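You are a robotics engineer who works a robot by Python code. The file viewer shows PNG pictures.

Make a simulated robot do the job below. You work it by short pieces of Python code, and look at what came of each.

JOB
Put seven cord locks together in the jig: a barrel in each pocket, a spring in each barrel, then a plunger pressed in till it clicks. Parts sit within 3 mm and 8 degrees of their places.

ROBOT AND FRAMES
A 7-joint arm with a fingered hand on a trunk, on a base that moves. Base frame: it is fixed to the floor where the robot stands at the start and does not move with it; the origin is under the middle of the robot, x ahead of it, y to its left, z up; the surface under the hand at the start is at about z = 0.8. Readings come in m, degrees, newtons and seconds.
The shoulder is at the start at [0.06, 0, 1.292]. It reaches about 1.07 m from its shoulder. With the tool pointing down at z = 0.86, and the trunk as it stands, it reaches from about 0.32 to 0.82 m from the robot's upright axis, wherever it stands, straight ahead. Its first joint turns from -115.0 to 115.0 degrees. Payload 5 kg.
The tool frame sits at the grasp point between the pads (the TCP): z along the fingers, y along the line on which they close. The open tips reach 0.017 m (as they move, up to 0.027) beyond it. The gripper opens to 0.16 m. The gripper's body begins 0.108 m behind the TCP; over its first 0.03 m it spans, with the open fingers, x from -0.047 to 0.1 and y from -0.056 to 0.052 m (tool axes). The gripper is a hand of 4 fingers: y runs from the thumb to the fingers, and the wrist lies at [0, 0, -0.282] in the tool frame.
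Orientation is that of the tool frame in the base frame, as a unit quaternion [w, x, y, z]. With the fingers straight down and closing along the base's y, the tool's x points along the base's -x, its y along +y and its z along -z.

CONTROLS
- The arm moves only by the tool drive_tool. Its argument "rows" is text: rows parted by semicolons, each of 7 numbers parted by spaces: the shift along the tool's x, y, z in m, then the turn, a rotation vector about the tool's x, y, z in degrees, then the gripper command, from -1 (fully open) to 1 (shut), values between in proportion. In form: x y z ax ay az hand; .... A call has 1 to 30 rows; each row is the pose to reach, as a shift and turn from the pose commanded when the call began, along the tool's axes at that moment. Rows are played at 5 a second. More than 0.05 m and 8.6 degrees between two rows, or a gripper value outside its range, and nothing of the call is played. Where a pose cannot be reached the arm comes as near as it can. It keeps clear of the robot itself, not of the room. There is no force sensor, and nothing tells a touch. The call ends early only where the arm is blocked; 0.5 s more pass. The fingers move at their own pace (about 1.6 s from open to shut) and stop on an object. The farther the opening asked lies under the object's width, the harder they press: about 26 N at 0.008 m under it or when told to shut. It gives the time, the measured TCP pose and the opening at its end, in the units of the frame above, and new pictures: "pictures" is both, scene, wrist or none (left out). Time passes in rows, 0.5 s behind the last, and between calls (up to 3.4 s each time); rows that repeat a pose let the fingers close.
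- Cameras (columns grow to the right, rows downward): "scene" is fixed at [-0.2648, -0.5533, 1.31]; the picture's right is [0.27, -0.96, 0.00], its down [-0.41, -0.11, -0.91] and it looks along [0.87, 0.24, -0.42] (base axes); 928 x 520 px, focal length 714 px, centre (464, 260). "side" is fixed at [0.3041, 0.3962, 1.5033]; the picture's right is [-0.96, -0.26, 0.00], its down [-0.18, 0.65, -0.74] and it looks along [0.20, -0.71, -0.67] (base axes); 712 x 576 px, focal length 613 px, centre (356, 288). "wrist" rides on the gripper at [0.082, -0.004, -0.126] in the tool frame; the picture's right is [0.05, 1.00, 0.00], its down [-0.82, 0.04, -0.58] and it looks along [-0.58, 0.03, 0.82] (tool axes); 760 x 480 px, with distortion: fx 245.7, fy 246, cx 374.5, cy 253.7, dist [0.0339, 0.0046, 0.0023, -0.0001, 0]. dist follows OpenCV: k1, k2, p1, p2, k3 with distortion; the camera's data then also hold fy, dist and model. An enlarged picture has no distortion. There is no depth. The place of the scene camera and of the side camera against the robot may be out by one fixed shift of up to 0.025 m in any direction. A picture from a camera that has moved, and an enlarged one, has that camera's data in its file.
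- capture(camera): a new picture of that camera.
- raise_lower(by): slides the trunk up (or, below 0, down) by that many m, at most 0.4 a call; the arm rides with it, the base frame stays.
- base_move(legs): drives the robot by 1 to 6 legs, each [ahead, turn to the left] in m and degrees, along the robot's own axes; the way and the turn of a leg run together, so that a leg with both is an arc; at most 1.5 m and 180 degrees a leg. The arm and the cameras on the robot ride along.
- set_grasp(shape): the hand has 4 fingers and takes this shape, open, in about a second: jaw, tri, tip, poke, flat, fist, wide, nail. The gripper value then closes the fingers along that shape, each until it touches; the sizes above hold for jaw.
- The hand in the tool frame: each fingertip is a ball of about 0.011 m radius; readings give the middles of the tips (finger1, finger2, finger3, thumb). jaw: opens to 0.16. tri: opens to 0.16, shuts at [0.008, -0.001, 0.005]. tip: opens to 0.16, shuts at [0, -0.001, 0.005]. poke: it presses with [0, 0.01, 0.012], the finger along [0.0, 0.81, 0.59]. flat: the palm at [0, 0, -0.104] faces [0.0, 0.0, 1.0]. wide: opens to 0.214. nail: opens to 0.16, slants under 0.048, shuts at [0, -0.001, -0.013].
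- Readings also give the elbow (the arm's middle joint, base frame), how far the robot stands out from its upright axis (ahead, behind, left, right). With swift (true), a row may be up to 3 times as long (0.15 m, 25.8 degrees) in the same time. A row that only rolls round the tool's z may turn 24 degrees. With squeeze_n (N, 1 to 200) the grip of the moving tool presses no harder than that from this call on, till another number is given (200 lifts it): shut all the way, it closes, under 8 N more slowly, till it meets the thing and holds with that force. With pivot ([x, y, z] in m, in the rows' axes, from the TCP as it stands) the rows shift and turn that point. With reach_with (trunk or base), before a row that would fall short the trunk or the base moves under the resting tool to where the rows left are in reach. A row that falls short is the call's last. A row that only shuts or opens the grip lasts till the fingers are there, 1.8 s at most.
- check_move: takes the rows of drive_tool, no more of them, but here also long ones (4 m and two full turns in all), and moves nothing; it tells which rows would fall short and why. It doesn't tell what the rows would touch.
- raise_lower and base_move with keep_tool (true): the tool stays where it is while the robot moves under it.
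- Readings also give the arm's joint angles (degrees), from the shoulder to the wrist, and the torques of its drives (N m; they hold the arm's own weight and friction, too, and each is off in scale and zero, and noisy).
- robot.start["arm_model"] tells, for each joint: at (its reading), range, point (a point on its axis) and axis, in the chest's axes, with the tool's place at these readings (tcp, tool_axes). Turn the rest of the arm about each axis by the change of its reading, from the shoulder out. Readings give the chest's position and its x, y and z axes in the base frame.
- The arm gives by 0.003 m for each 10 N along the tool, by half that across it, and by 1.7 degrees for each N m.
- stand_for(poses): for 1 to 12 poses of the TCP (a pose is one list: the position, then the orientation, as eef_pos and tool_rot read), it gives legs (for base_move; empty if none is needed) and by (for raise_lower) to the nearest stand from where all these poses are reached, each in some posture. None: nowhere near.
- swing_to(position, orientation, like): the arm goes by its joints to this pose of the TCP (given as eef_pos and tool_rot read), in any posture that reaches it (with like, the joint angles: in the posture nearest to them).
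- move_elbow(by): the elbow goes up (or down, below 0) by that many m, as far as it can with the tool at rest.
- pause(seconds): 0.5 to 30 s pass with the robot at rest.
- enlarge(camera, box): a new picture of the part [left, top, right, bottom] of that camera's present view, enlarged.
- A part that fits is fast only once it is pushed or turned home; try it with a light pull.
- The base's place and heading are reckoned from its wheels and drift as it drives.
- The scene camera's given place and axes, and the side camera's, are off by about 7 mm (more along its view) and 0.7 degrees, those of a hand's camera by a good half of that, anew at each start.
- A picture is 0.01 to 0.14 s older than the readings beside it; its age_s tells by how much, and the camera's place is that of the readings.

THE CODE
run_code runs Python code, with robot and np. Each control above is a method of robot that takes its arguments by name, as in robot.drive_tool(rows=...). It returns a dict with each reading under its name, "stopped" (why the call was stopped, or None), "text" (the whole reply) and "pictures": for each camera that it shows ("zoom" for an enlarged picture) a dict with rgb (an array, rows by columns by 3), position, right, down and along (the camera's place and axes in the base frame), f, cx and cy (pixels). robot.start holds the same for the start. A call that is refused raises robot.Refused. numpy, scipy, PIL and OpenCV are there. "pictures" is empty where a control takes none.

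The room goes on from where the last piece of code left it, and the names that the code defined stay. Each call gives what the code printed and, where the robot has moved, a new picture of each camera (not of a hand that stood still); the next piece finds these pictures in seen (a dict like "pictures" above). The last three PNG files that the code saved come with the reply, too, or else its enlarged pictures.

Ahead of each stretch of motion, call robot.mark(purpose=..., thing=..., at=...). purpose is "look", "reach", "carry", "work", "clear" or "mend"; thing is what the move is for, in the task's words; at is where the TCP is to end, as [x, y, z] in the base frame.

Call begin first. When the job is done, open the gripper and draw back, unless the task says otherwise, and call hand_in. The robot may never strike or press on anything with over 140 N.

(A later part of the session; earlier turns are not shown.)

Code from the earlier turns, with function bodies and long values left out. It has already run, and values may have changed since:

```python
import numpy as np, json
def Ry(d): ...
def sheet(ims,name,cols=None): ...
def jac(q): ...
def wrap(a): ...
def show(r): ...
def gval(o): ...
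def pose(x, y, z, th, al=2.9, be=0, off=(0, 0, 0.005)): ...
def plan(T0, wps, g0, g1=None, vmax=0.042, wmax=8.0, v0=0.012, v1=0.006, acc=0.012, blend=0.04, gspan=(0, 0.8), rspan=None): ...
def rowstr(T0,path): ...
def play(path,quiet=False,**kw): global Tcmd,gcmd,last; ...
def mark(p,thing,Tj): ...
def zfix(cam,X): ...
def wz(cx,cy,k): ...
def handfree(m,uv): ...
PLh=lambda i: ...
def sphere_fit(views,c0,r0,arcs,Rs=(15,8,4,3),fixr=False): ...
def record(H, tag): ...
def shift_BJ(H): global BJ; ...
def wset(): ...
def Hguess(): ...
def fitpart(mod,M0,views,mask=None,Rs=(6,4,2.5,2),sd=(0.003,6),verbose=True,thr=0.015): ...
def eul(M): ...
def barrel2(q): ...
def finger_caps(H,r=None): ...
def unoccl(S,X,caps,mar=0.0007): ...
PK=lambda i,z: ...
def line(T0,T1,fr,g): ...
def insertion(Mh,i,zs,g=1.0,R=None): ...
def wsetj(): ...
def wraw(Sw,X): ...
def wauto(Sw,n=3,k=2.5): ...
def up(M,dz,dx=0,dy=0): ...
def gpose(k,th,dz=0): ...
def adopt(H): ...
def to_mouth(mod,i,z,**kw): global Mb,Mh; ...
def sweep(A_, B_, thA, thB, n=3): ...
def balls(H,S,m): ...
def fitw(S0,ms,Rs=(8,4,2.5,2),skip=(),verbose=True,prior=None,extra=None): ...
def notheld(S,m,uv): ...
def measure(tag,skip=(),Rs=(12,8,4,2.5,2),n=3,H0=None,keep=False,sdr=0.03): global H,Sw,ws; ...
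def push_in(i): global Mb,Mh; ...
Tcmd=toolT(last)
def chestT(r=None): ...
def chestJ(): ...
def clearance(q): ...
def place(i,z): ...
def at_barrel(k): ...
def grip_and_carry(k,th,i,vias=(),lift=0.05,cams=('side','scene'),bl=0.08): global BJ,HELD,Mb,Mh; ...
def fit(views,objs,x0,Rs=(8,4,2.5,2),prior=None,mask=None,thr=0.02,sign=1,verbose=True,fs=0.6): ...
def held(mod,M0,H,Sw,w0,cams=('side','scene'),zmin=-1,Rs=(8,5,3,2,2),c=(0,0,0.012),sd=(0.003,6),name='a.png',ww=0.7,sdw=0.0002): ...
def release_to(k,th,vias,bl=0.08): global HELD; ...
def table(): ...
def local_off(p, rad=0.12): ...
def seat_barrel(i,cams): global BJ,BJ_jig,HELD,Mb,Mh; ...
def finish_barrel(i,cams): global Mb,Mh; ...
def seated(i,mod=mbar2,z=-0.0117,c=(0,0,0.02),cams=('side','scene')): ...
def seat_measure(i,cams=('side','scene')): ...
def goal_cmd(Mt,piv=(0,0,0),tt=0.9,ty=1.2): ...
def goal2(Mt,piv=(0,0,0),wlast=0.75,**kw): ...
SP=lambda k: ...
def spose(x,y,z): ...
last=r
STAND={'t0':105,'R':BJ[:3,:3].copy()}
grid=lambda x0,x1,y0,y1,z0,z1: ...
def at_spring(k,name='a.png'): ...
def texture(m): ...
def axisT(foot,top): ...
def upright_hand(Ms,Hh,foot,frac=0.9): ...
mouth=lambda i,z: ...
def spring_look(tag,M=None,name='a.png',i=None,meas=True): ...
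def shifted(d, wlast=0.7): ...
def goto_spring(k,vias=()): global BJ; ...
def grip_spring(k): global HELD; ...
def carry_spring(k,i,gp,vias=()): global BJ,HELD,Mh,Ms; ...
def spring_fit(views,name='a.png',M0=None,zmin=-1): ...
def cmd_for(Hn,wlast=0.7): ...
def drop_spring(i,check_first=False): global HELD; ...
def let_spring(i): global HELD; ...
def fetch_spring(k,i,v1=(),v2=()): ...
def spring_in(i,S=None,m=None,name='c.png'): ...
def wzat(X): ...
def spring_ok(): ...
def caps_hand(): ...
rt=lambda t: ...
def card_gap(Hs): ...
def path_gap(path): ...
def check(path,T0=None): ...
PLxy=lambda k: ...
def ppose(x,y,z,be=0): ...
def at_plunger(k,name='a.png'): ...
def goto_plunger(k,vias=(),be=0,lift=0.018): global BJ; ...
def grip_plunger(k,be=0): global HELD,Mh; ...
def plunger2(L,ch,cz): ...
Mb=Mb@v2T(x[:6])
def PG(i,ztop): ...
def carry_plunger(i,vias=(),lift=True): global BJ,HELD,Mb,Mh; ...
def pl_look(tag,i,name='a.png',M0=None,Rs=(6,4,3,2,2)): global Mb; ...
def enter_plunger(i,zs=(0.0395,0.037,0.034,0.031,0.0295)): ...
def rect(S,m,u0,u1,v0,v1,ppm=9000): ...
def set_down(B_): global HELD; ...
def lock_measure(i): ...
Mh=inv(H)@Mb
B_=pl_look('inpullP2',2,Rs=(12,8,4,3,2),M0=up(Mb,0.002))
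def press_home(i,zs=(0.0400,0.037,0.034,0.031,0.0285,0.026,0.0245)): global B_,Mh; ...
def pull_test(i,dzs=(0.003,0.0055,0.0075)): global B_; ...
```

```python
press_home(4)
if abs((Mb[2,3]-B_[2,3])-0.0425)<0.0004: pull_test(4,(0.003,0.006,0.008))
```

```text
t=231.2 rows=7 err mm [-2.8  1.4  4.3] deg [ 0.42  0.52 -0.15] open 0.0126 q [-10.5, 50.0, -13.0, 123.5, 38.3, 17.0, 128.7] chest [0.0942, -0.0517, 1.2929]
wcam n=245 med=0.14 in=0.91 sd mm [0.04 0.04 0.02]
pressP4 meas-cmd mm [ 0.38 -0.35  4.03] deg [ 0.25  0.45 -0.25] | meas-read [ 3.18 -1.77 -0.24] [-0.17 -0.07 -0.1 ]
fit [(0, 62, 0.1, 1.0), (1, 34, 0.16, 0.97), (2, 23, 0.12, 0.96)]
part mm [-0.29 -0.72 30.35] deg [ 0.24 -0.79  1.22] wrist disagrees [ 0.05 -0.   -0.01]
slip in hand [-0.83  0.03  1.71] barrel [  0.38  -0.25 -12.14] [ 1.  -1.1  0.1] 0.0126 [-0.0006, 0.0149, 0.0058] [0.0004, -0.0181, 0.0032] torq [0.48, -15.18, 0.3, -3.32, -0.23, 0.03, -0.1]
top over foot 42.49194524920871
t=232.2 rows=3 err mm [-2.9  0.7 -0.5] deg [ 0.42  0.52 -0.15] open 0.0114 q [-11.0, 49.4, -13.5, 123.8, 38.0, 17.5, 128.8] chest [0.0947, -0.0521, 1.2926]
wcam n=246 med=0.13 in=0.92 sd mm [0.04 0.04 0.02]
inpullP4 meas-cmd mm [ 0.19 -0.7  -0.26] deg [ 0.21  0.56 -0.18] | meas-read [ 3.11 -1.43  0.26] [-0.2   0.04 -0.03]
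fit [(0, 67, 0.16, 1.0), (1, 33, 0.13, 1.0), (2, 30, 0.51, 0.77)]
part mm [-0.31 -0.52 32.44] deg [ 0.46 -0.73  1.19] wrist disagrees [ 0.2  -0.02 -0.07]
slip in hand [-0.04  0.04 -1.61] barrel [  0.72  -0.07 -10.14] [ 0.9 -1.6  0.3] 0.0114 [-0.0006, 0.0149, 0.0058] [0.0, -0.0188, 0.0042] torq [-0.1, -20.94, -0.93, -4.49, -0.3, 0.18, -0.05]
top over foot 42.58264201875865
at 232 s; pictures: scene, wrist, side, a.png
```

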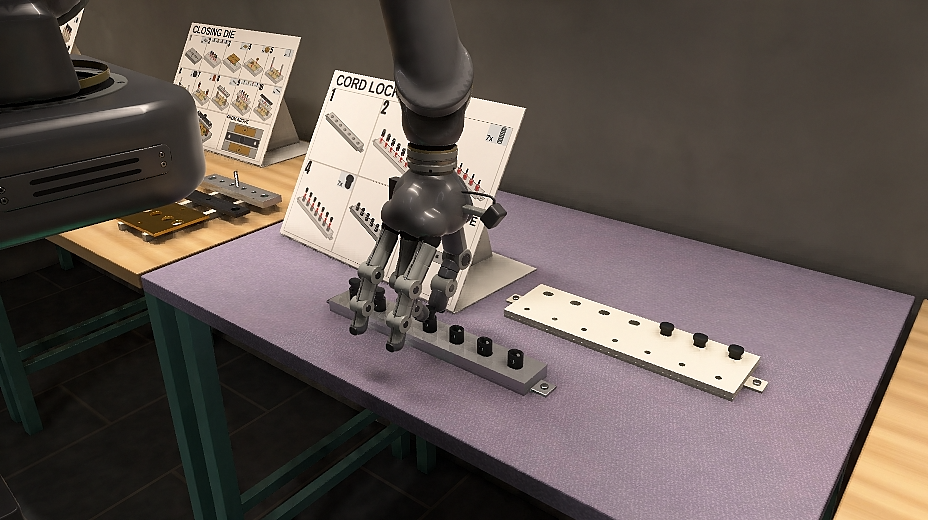

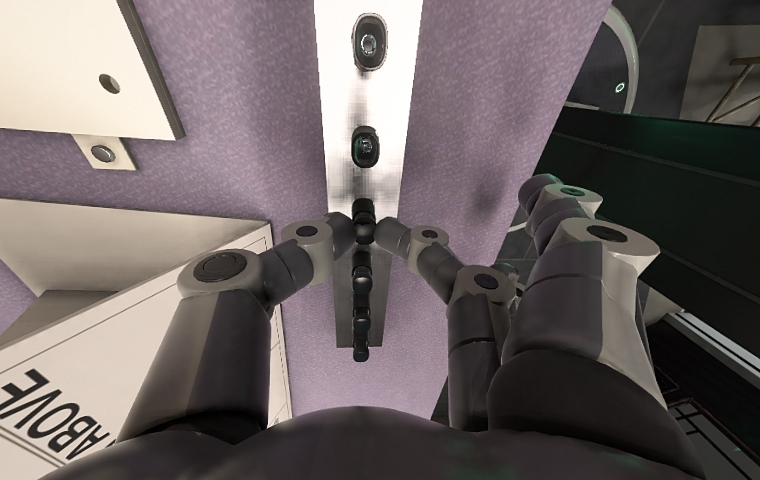

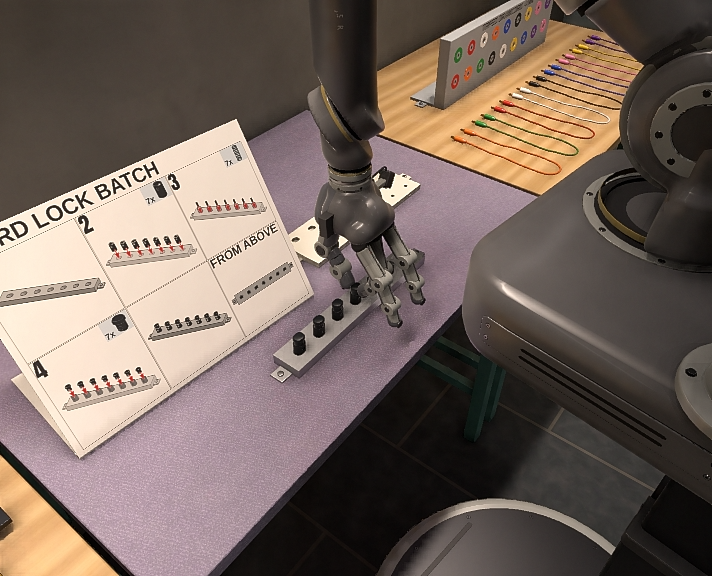

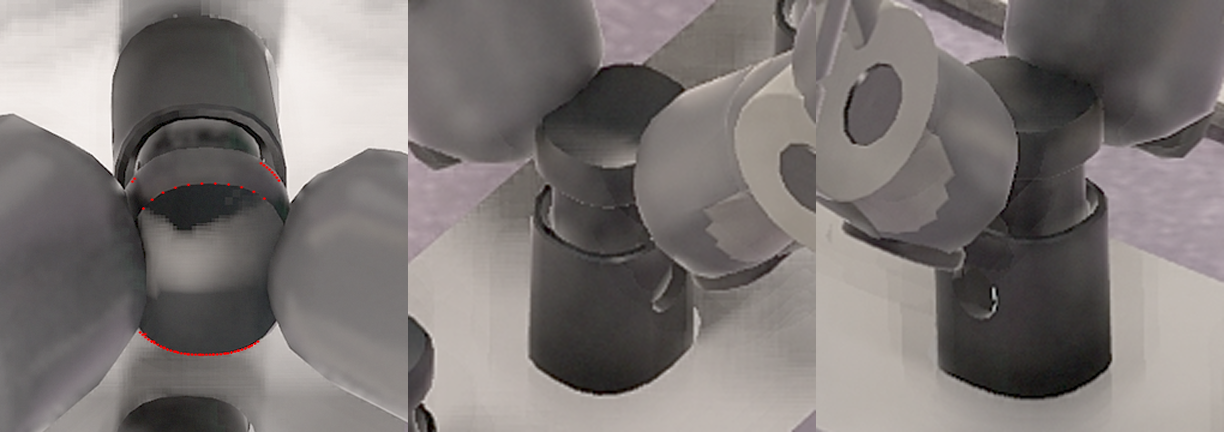

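```python
set_down(B_)
goto_plunger(5,lift=0.034)
sheet(lock_measure(4),'b.png')
```

```text
t=237.5 rows=13 err mm [-4.   1.5 -2.1] deg [ 0.32  0.58 -0.08] open 0.0316 q [6.1, 73.7, -25.2, 68.3, 16.8, 56.2, 120.6] chest [0.0952, -0.0522, 1.2918]
wcam n=222 med=0.16 in=0.91 sd mm [0.04 0.03 0.02]
gP5 meas-cmd mm [ 0.19 -0.32 -1.21] deg [ 0.2   0.6  -0.12] | meas-read [ 4.14 -1.8   0.9 ] [-0.12  0.02 -0.05]
head top in hand [-0.31 -1.09  4.93] hand z 12.35 [[0.0302, 0.1249, -0.0146], [0.0004, 0.0278, 0.0072], [-0.0301, 0.1247, -0.0153], [-0.0002, -0.0281, 0.0038]]
lock 4 barrel [  0.52  -0.03 -11.79] [ 0.1 -0.1  0.3] | plunger top in barrel [ 0.01 -0.03 42.57] [-0.1 -0.  -0.2] [0.83, 0.87] [0.98, 0.91]
at 237 s; pictures: scene, wrist, side, a.png, b.png
```

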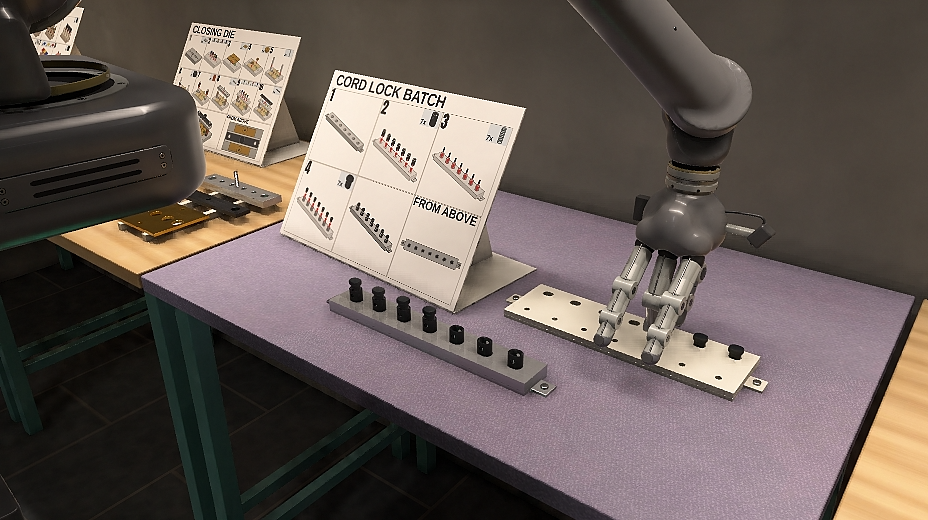

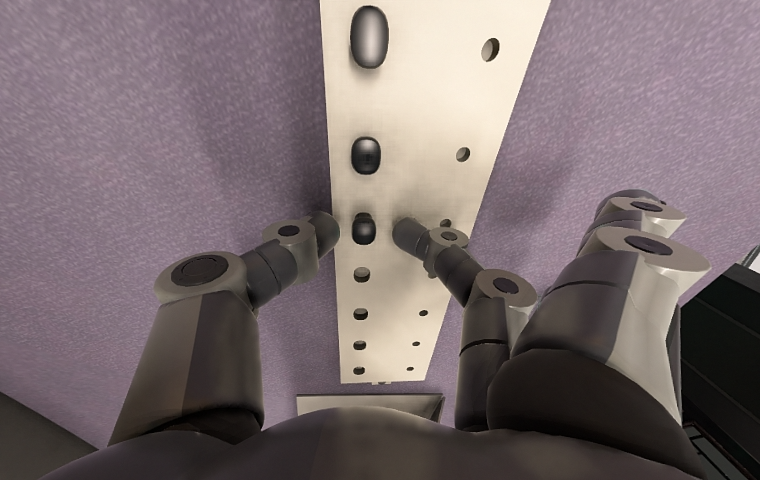

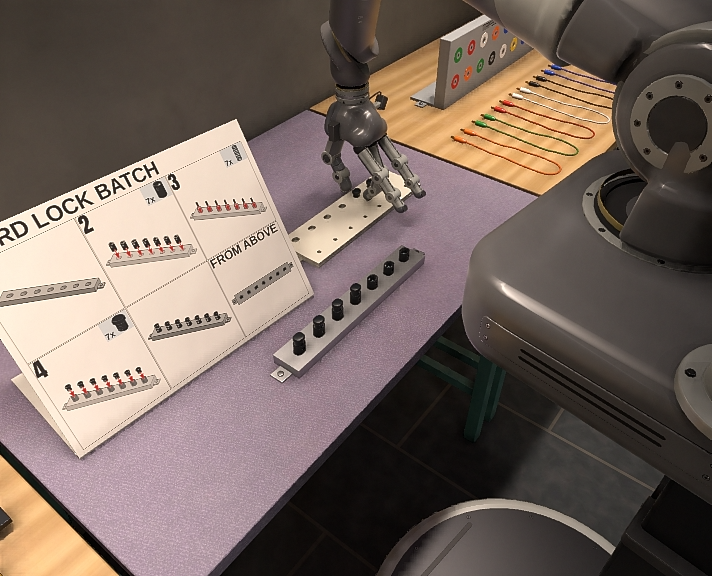

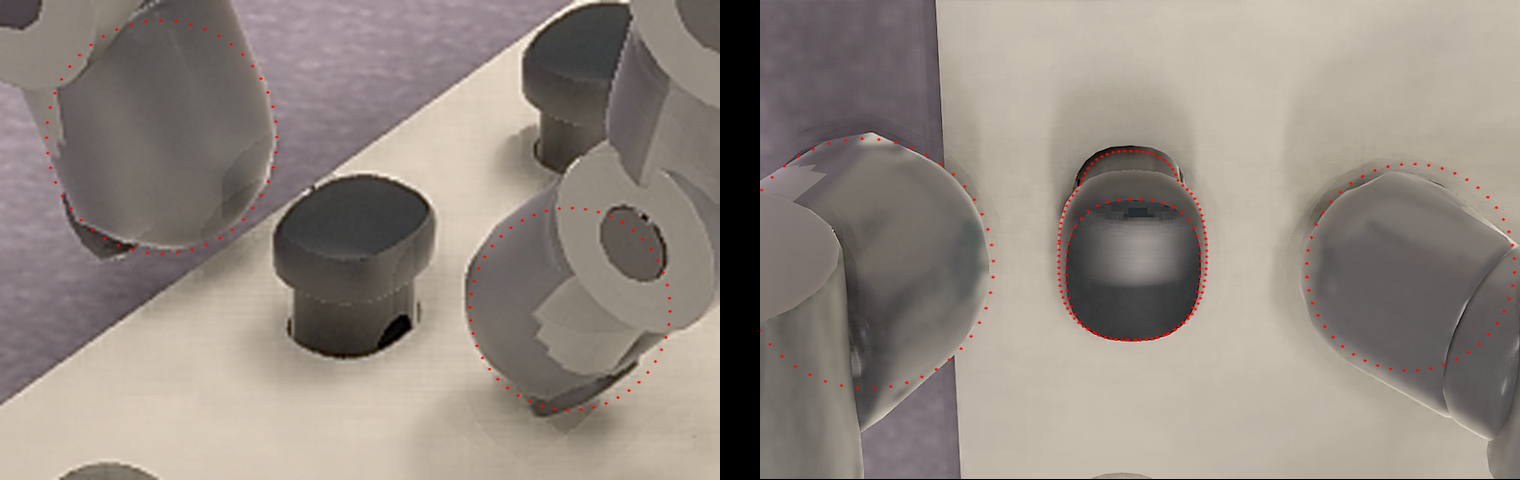

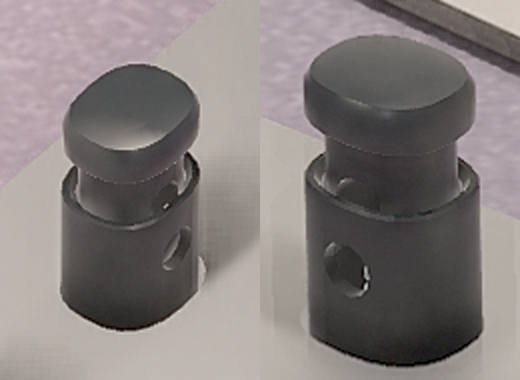

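```python
gp=grip_plunger(5)
assert 0.009<last['opening']<0.016
carry_plunger(5)
print(eul(Mb), Mh[:3,3]*1000, eul(Mh))
```

```text
0.0119 [[0.0302, 0.1051, -0.0015], [0.0007, 0.0145, 0.0058], [-0.0297, 0.1053, -0.0015], [0.0002, -0.0184, 0.0041]]
t=242.9 rows=14 err mm [-1.7  1.8  0.3] deg [ 0.05  0.36 -0.01] open 0.0119 q [-6.7, 48.2, -15.5, 123.0, 34.6, 19.9, 124.9] chest [0.0953, -0.0516, 1.2929]
wcam n=317 med=0.15 in=0.90 sd mm [0.04 0.04 0.02]
hovP5 meas-cmd mm [ 1.45 -0.08  0.85] deg [ 0.    0.42 -0.12] | meas-read [ 3.17 -1.92  0.52] [-0.05  0.06 -0.11]
fit [(0, 105, 0.18, 0.89), (1, 53, 0.3, 0.92), (2, 42, 0.31, 0.76)]
part mm [  1.77 -44.94  44.54] deg [-0.4  -0.94  1.24] wrist disagrees [0.03 0.02 0.07]
foot - mouth [ 1.67 -0.    6.04] [[0.0296, 0.096, 0.0042], [0.0007, 0.0145, 0.0058], [-0.0296, 0.0951, 0.0043], [0.0002, -0.0184, 0.0041]]
[-0.4    -0.938   1.2359] [-0.2155 -1.117   4.4496] [179.5408   4.5573 -90.8444]
at 243 s; pictures: scene, wrist, side, a.png
```

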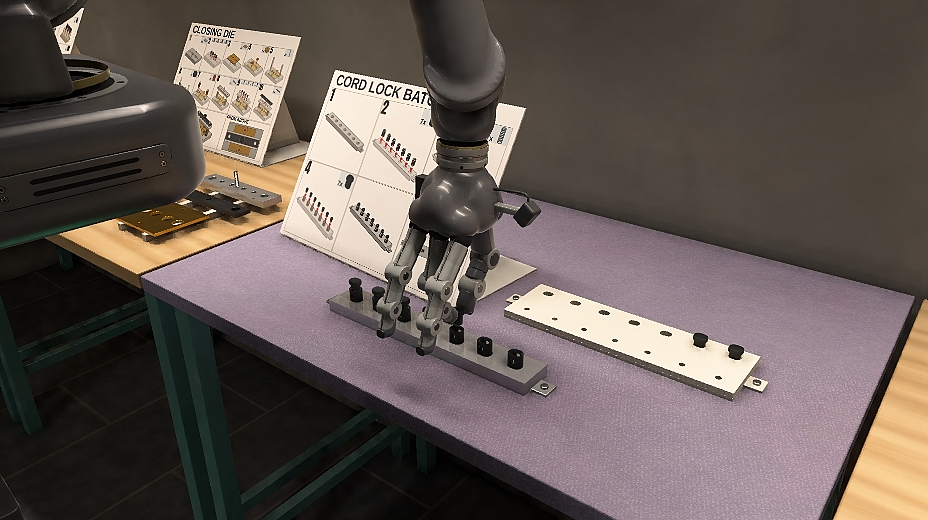

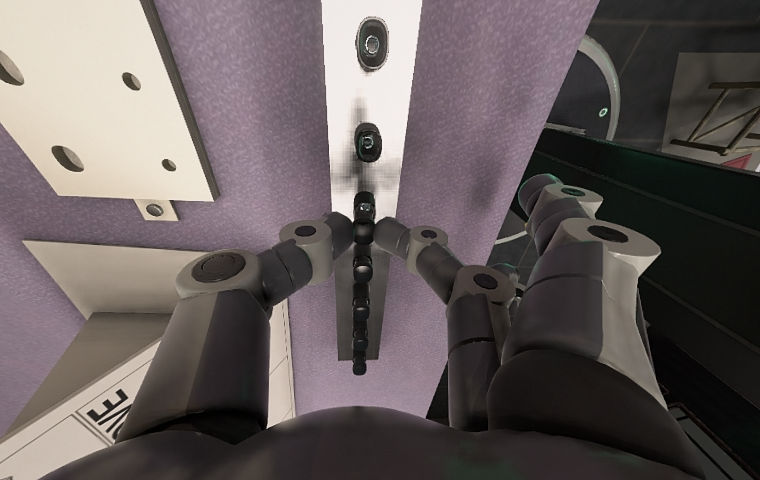

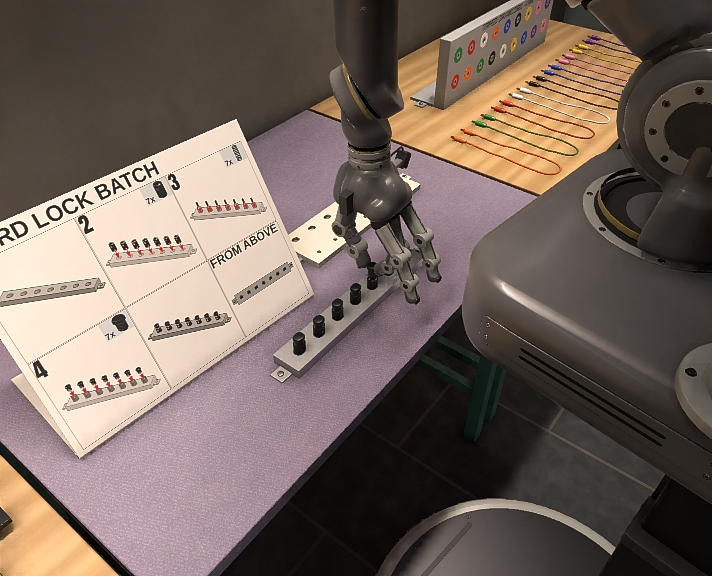

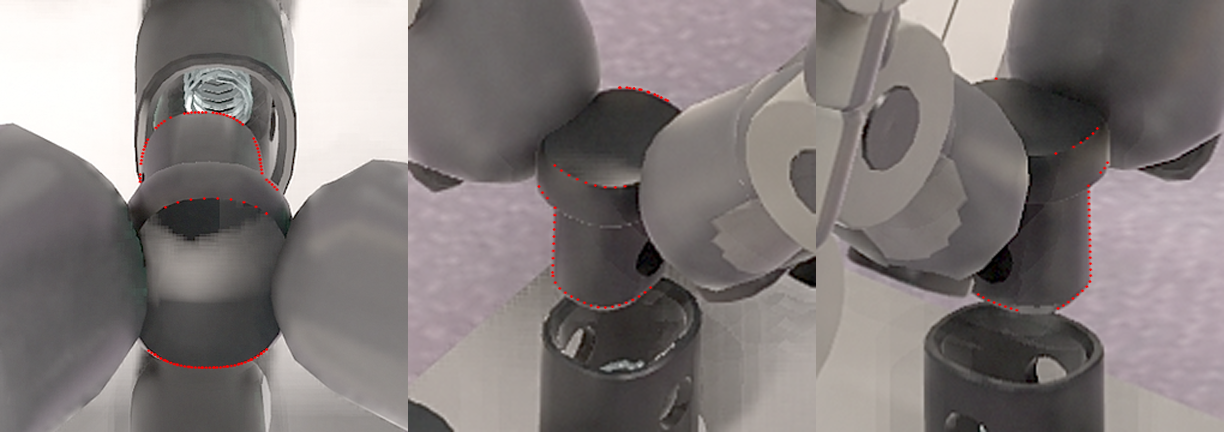

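```python
press_home(5,zs=(0.0410,0.0375,0.034,0.031,0.0285,0.026,0.0245))
if abs((Mb[2,3]-B_[2,3])-0.0425)<0.0004: pull_test(5,(0.003,0.006,0.008))
```

```text
t=244.7 rows=7 err mm [-2.2  0.1  4.5] deg [0.15 0.3  0.08] open 0.012 q [-5.0, 50.4, -13.7, 122.3, 36.4, 17.6, 124.0] chest [0.0949, -0.0513, 1.293]
wcam n=242 med=0.15 in=0.89 sd mm [0.04 0.04 0.03]
pressP5 meas-cmd mm [ 0.88 -0.82  4.52] deg [ 0.02  0.29 -0.11] | meas-read [ 3.09 -0.91  0.04] [-0.13 -0.01 -0.19]
fit [(0, 59, 0.12, 1.0), (1, 31, 0.15, 1.0), (2, 19, 0.16, 0.89)]
part mm [ -0.88 -45.65  30.37] deg [ 0.52 -0.97  1.1 ] wrist disagrees [ 0.09 -0.06 -0.04]
slip in hand [-0.8   0.09  2.03] barrel [  0.28  -0.07 -12.06] [ 1.2 -2.  -0.1] 0.012 [0.0007, 0.0145, 0.0058] [-0.0002, -0.018, 0.0027] torq [0.41, -17.05, -0.96, -3.47, -0.22, -0.01, -0.08]
top over foot 42.42829594433563
t=245.8 rows=3 err mm [-1.9  0.8  0.5] deg [ 0.14  0.3  -0.01] open 0.0116 q [-5.6, 49.9, -14.2, 122.5, 36.1, 18.2, 124.1] chest [0.0955, -0.0517, 1.2929]
wcam n=276 med=0.14 in=0.91 sd mm [0.04 0.04 0.02]
inpullP5 meas-cmd mm [0.58 0.08 0.1 ] deg [ 0.05  0.43 -0.09] | meas-read [ 2.47 -0.7  -0.37] [-0.09  0.13 -0.08]
fit [(0, 59, 0.1, 1.0), (1, 29, 0.13, 0.97), (2, 21, 0.69, 0.67)]
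part mm [ -0.37 -44.36  32.4 ] deg [-0.49 -0.46  0.87] wrist disagrees [ 0.11  0.01 -0.  ]
slip in hand [ 0.17 -0.09 -1.57] barrel [  0.78   0.55 -10.05] [ 0.3 -2.1 -0.1] 0.0116 [0.0008, 0.0146, 0.0061] [0.0004, -0.0181, 0.0042] torq [0.32, -19.82, -1.38, -4.45, -0.44, 0.28, 0.03]
top over foot 42.44065910391566
at 246 s; pictures: scene, wrist, side, a.png
```

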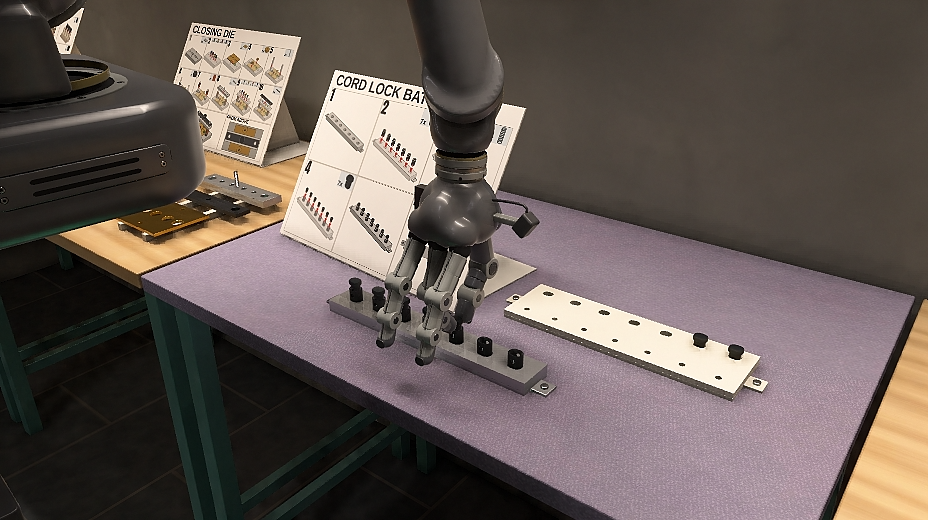

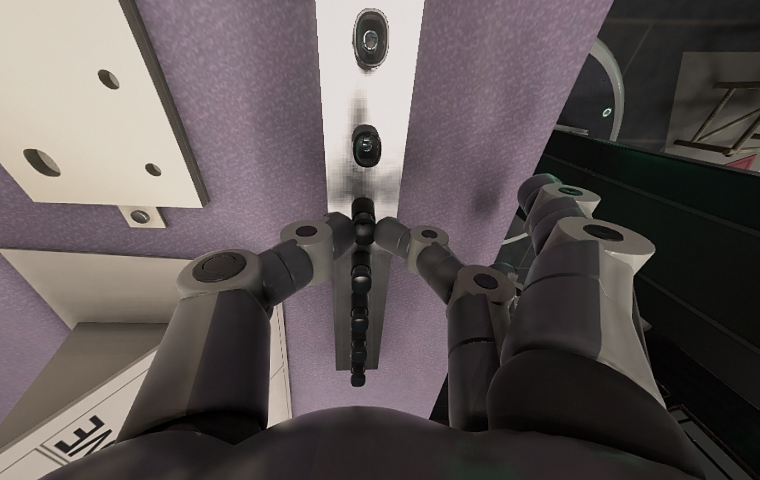

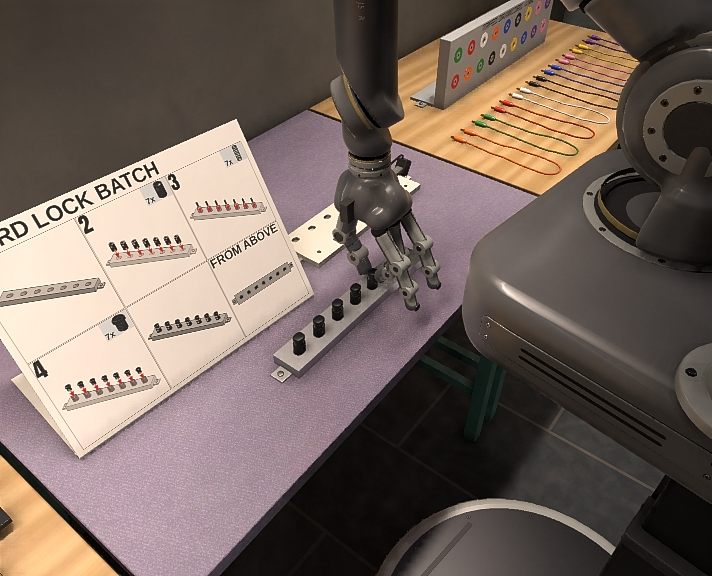

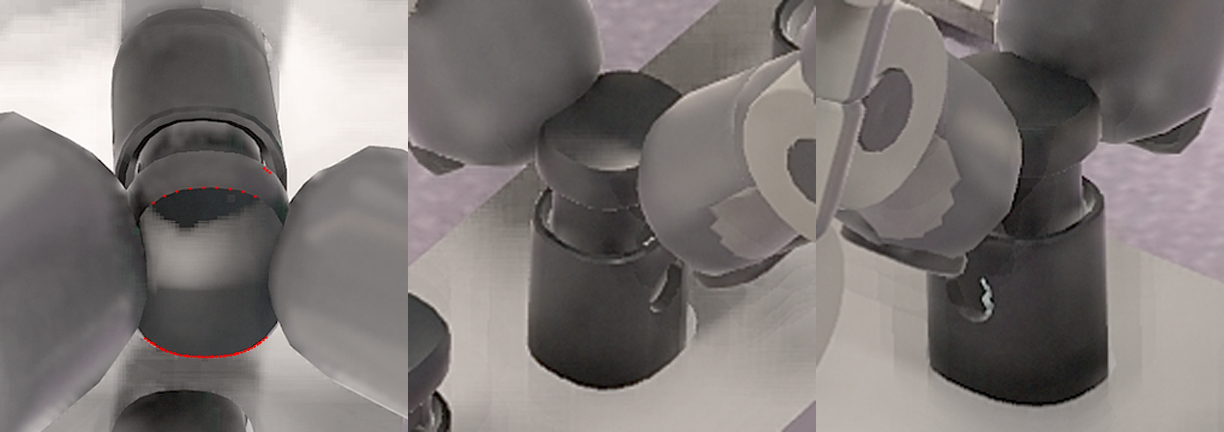

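```python
set_down(B_)
goto_plunger(6,lift=0.034)
sheet(lock_measure(5),'b.png')
```

```text
t=251.3 rows=13 err mm [-1.8  0.4 -1. ] deg [0.1  0.46 0.09] open 0.0321 q [10.4, 76.5, -25.9, 61.5, 14.9, 60.1, 118.1] chest [0.0953, -0.0528, 1.291]
wcam n=181 med=0.09 in=0.92 sd mm [0.04 0.04 0.03]
gP6 meas-cmd mm [ 1.49 -0.98  0.28] deg [-0.03  0.32 -0.06] | meas-read [ 3.33 -1.39  1.25] [-0.13 -0.14 -0.15]
head top in hand [-0.99  0.14  6.5 ] hand z 13.84 [[0.0296, 0.1256, -0.0146], [0.0002, 0.0267, 0.006], [-0.0295, 0.1244, -0.0157], [-0.0002, -0.0294, 0.0044]]
lock 5 barrel [  0.39   0.27 -11.79] [ 0.  -0.1  0.5] | plunger top in barrel [ 0.    0.   42.56] [-0.1 -0.2 -0.1] [0.71, 0.88] [0.98, 0.89]
at 251 s; pictures: scene, wrist, side, a.png, b.png
```

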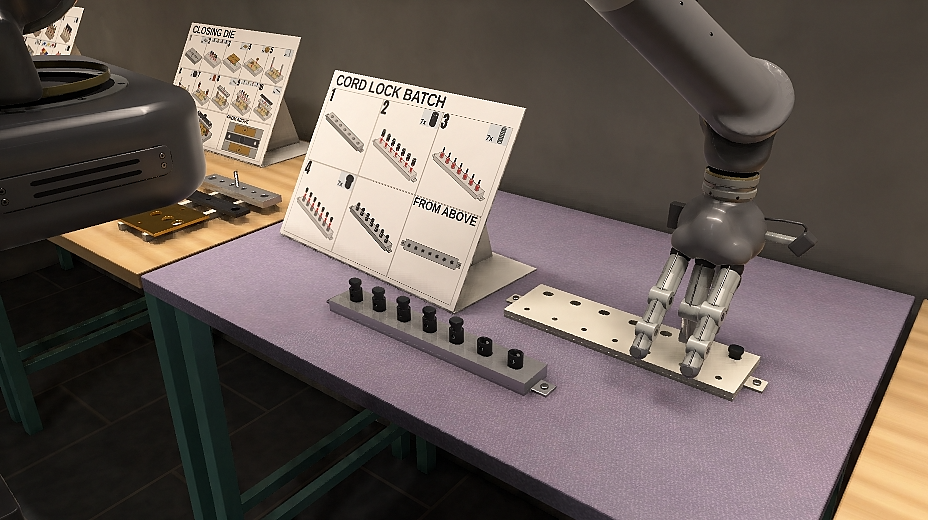

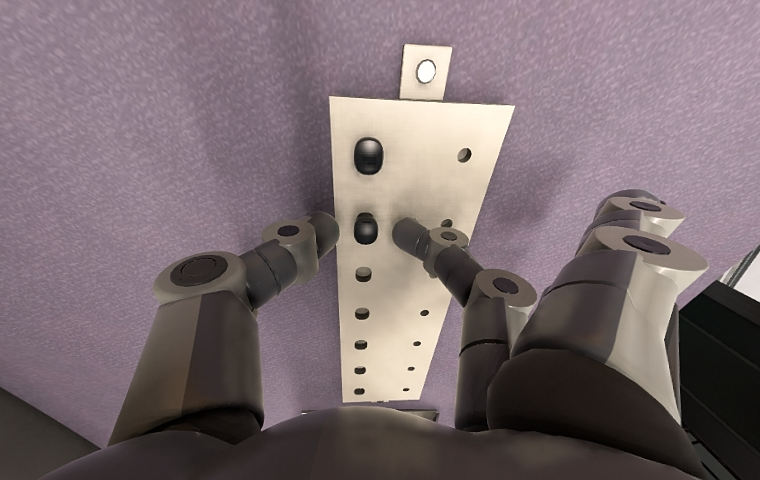

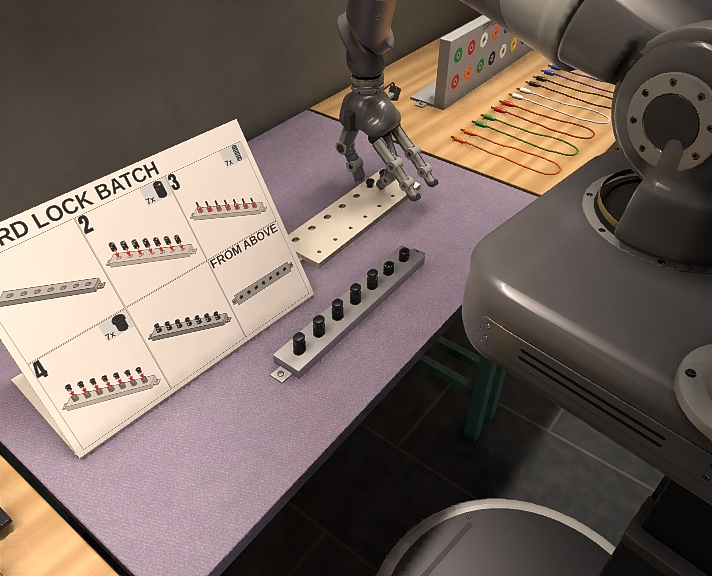

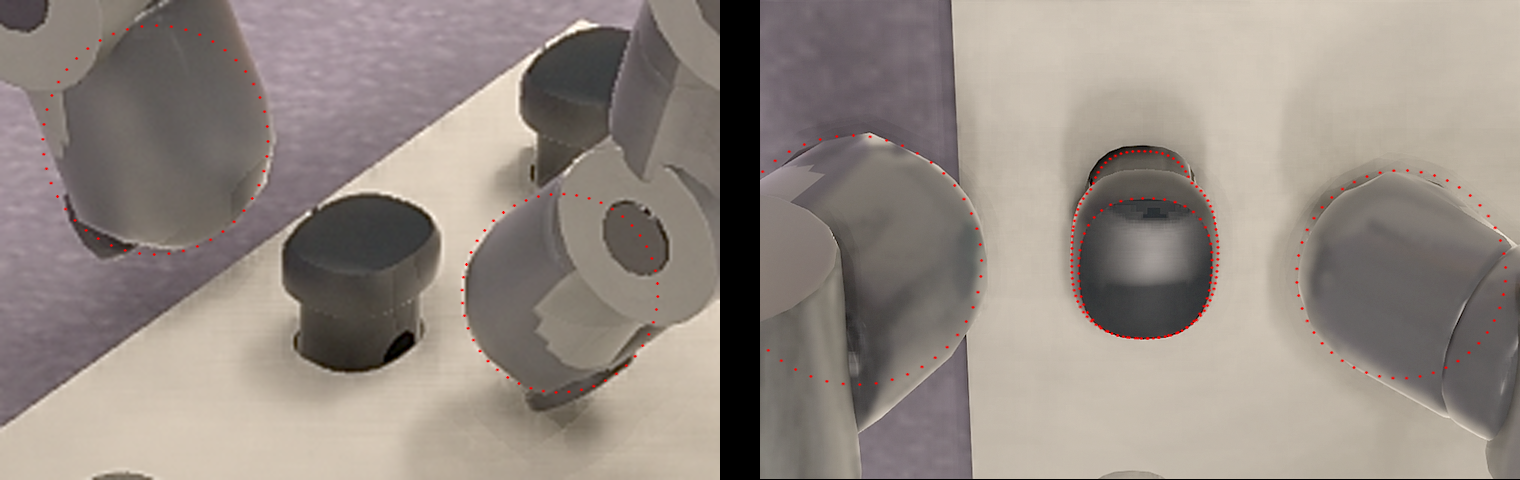

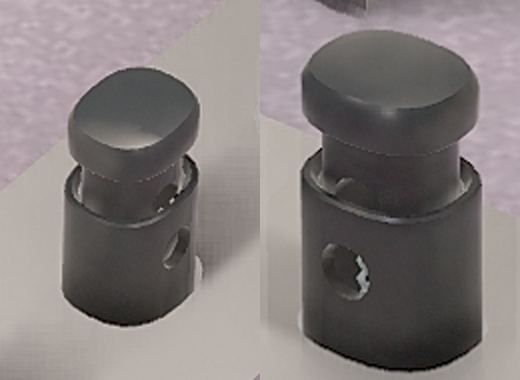

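```python
gp=grip_plunger(6)
assert 0.009<last['opening']<0.016
carry_plunger(6)
print(eul(Mb), Mh[:3,3]*1000, eul(Mh))
```

```text
0.0129 [[0.0302, 0.1152, -0.0066], [0.0002, 0.0139, 0.0061], [-0.03, 0.1156, -0.0077], [-0.0002, -0.02, 0.0043]]
t=256.3 rows=14 err mm [-3.2  1.1  0.2] deg [-0.    0.68  0.13] open 0.0134 q [-1.3, 49.1, -16.2, 120.9, 32.1, 21.4, 120.5] chest [0.0958, -0.052, 1.2933]
wcam n=292 med=0.11 in=0.91 sd mm [0.04 0.04 0.03]
hovP6 meas-cmd mm [-0.01  0.09 -0.14] deg [0.04 0.64 0.1 ] | meas-read [ 3.17 -1.   -0.33] [ 0.04 -0.04 -0.02]
fit [(0, 103, 0.25, 0.82), (1, 52, 0.36, 0.92), (2, 44, 0.35, 0.8)]
part mm [ -0.36 -90.12  45.07] deg [-0.13  0.06  2.19] wrist disagrees [ 0.02 -0.02  0.07]
foot - mouth [ 0.13 -0.42  6.57] [[0.0302, 0.0952, 0.0035], [0.0002, 0.0139, 0.0061], [-0.0303, 0.0974, 0.0033], [0.0002, -0.019, 0.0039]]
[-0.1337  0.0646  2.1931] [ 0.4664 -1.2959  2.915 ] [179.7393   3.7686 -91.2048]
at 256 s; pictures: scene, wrist, side, a.png
```

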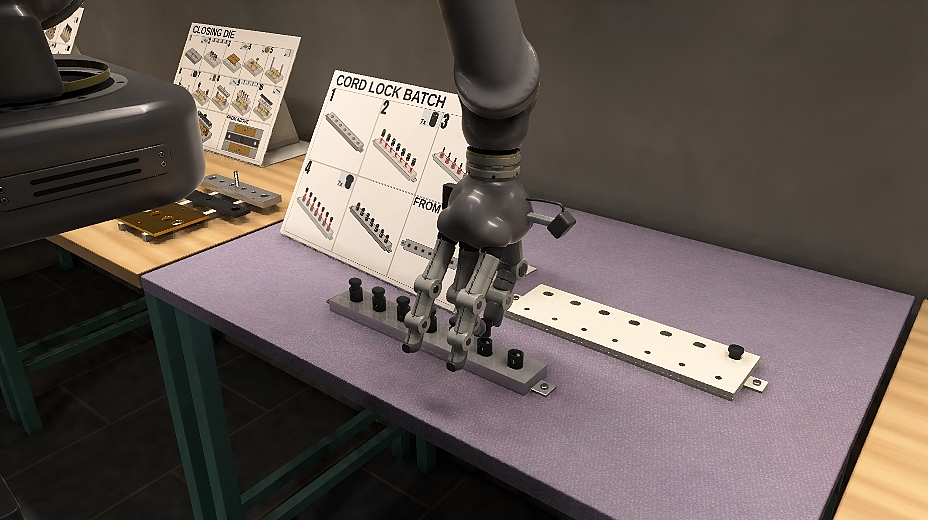

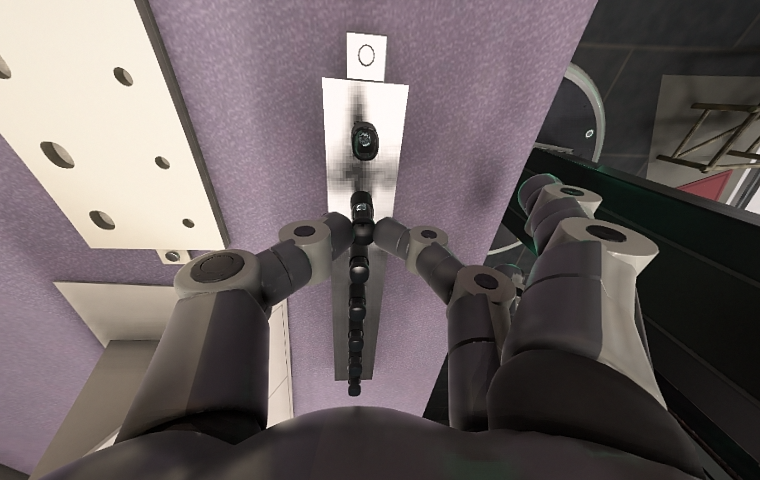

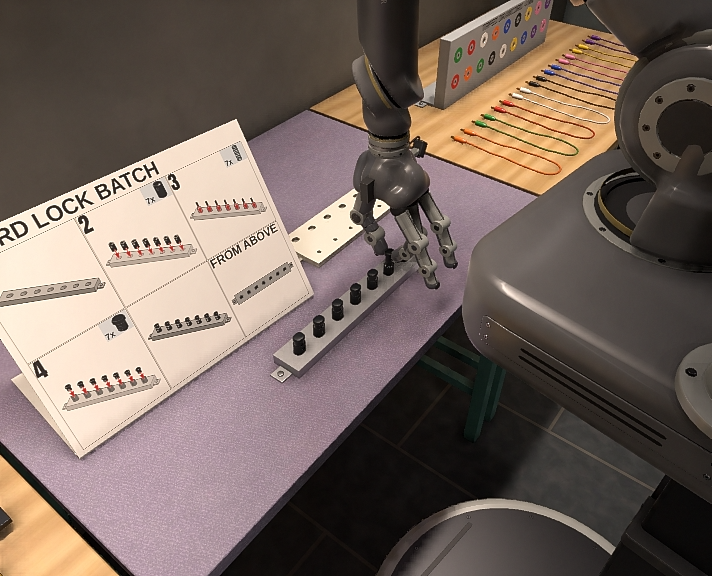

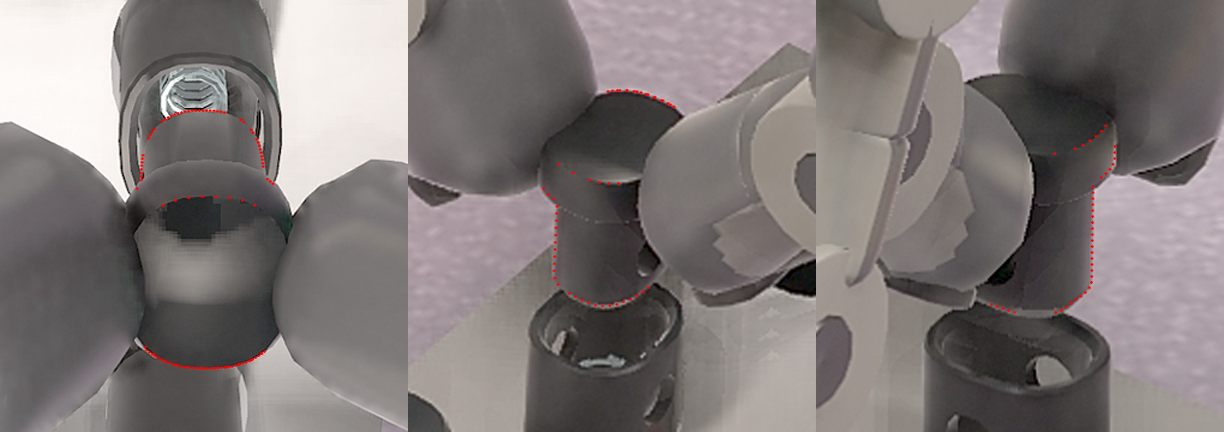

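```python
press_home(6,zs=(0.0410,0.0375,0.034,0.031,0.0285,0.026,0.0245))
if abs((Mb[2,3]-B_[2,3])-0.0425)<0.0004: pull_test(6,(0.003,0.006,0.008))
```

```text
t=258.2 rows=7 err mm [-2.7  0.8  4.5] deg [0.16 0.3  0.28] open 0.0124 q [0.2, 51.3, -14.5, 119.9, 33.8, 19.2, 119.9] chest [0.0953, -0.0515, 1.2934]
wcam n=256 med=0.19 in=0.86 sd mm [0.04 0.03 0.02]
pressP6 meas-cmd mm [ 0.6  -0.02  3.75] deg [0.03 0.26 0.05] | meas-read [ 3.27 -0.83 -0.75] [-0.14 -0.04 -0.23]
fit [(0, 67, 0.11, 0.99), (1, 31, 0.1, 0.94), (2, 17, 0.35, 0.94)]
part mm [ -1.07 -89.74  30.4 ] deg [ 0.07 -1.4   2.2 ] wrist disagrees [-0.01 -0.03  0.01]
slip in hand [-1.18  0.1   2.05] barrel [  0.12   0.01 -11.99] [ 0.  -2.3  0.2] 0.0124 [-0.0006, 0.0158, 0.0053] [-0.0001, -0.0174, 0.0032] torq [0.8, -16.47, -1.08, -2.94, -0.33, -0.24, -0.08]
top over foot 42.39535635382735
t=259.8 rows=3 err mm [-3.3  1.5  0.3] deg [0.06 0.36 0.12] open 0.0116 q [-0.3, 50.8, -15.0, 120.3, 33.5, 19.8, 119.8] chest [0.0959, -0.0521, 1.2933]
wcam n=257 med=0.14 in=0.89 sd mm [0.04 0.04 0.03]
inpullP6 meas-cmd mm [-0.45 -0.56 -0.45] deg [0.04 0.47 0.07] | meas-read [ 2.85 -2.03 -0.74] [-0.02  0.11 -0.05]
fit [(0, 62, 0.11, 1.0), (1, 31, 0.14, 0.97), (2, 19, 0.59, 0.79)]
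part mm [ -1.26 -90.47  32.38] deg [ 0.05 -0.84  1.9 ] wrist disagrees [ 0.12 -0.03 -0.02]
slip in hand [ 0.07 -0.02 -1.83] barrel [ 0.18 -0.38 -9.91] [ 0.4 -2.9  0.7] 0.0116 [-0.0001, 0.0152, 0.0051] [0.0003, -0.0176, 0.0034] torq [-0.24, -20.67, -1.43, -4.76, -0.34, 0.12, -0.04]
top over foot 42.28897542735739
at 260 s; pictures: scene, wrist, side, a.png
```

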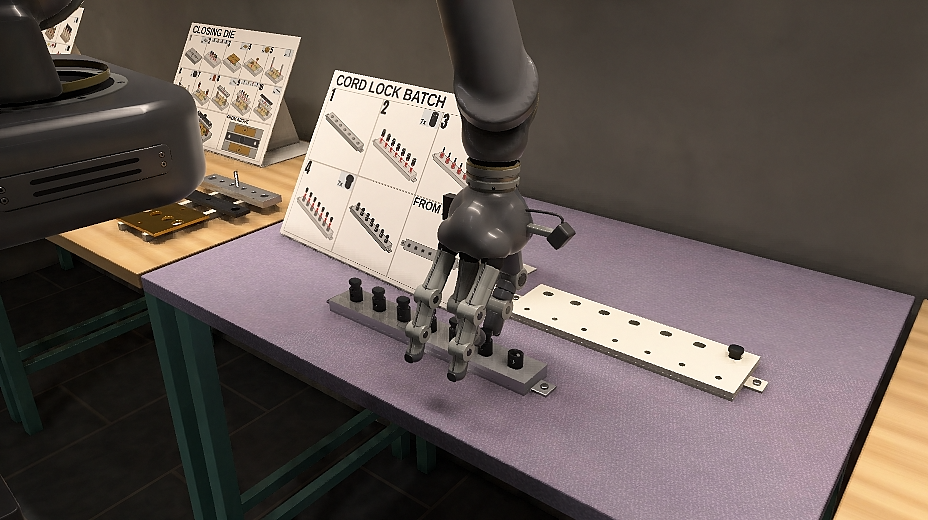

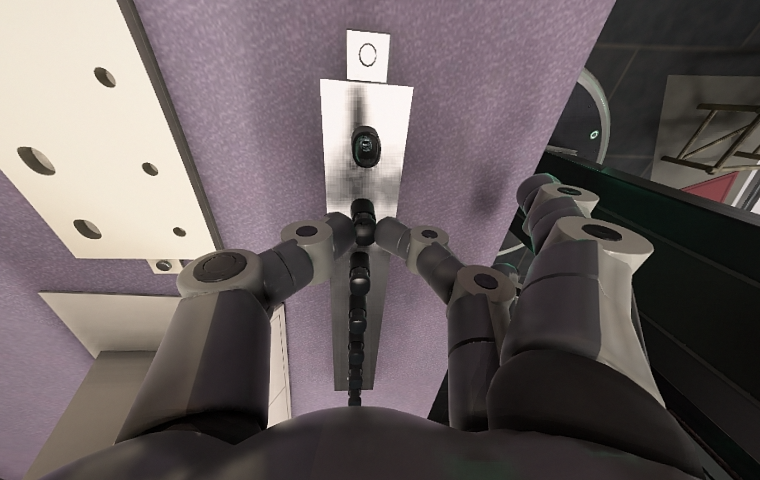

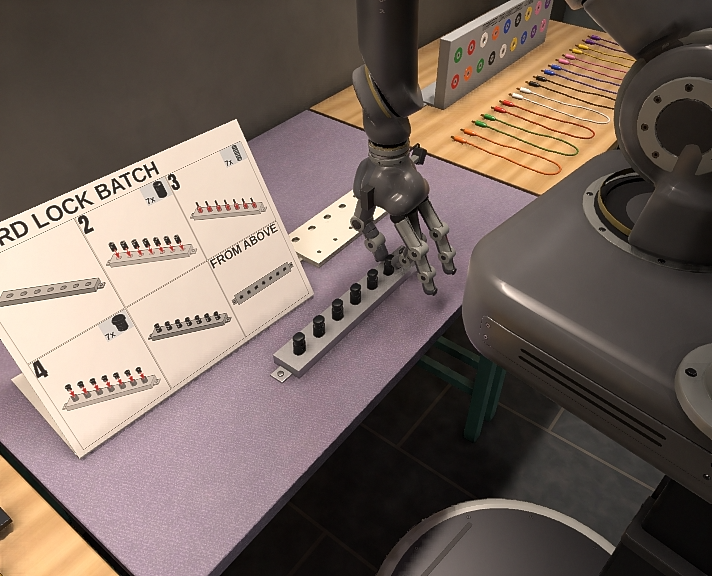

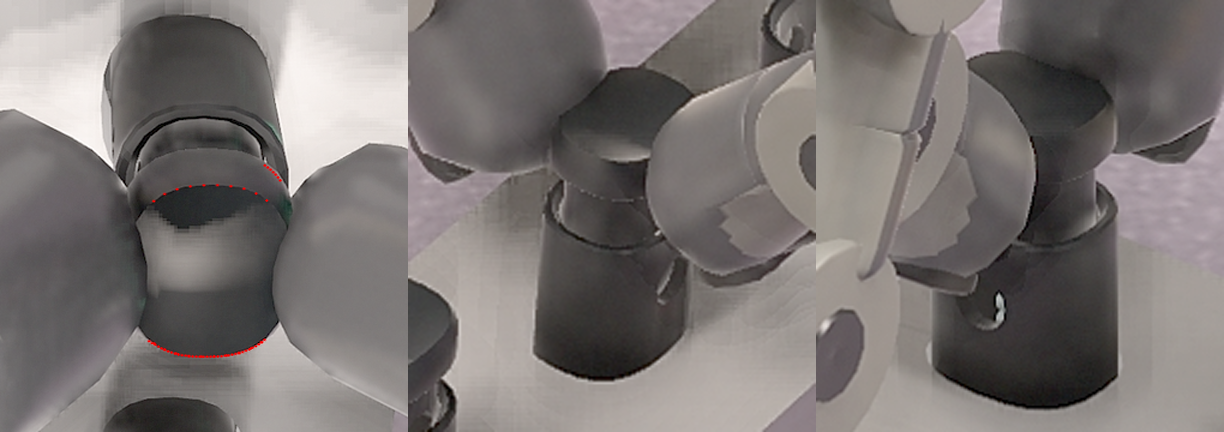

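```python
set_down(B_)
goto_plunger(7,lift=0.034)
sheet(lock_measure(6),'b.png')
```

```text
t=265.0 rows=13 err mm [-1.7  1.4 -0.4] deg [0.26 0.49 0.18] open 0.0308 q [15.2, 80.0, -26.0, 53.0, 12.0, 65.1, 116.0] chest [0.095, -0.0516, 1.2921]
wcam n=117 med=0.06 in=1.00 sd mm [0.06 0.05 0.05]
gP7 meas-cmd mm [ 1.14  0.95 -0.41] deg [ 0.2   0.37 -0.01] | meas-read [ 2.83 -0.46  0.03] [-0.06 -0.11 -0.19]
head top in hand [ 0.97 -0.17  5.79] hand z 13.15 [[0.0303, 0.1251, -0.015], [-0.0004, 0.0255, 0.0073], [-0.0301, 0.1245, -0.0151], [-0.0001, -0.0288, 0.0039]]
lock 6 barrel [  0.31   0.06 -11.77] [-0.2 -0.3  1.2] | plunger top in barrel [ 0.07 -0.12 42.55] [ 0.3  0.1 -0.1] [0.8, 0.97] [0.97, 0.92]
at 265 s; pictures: scene, wrist, side, a.png, b.png
```

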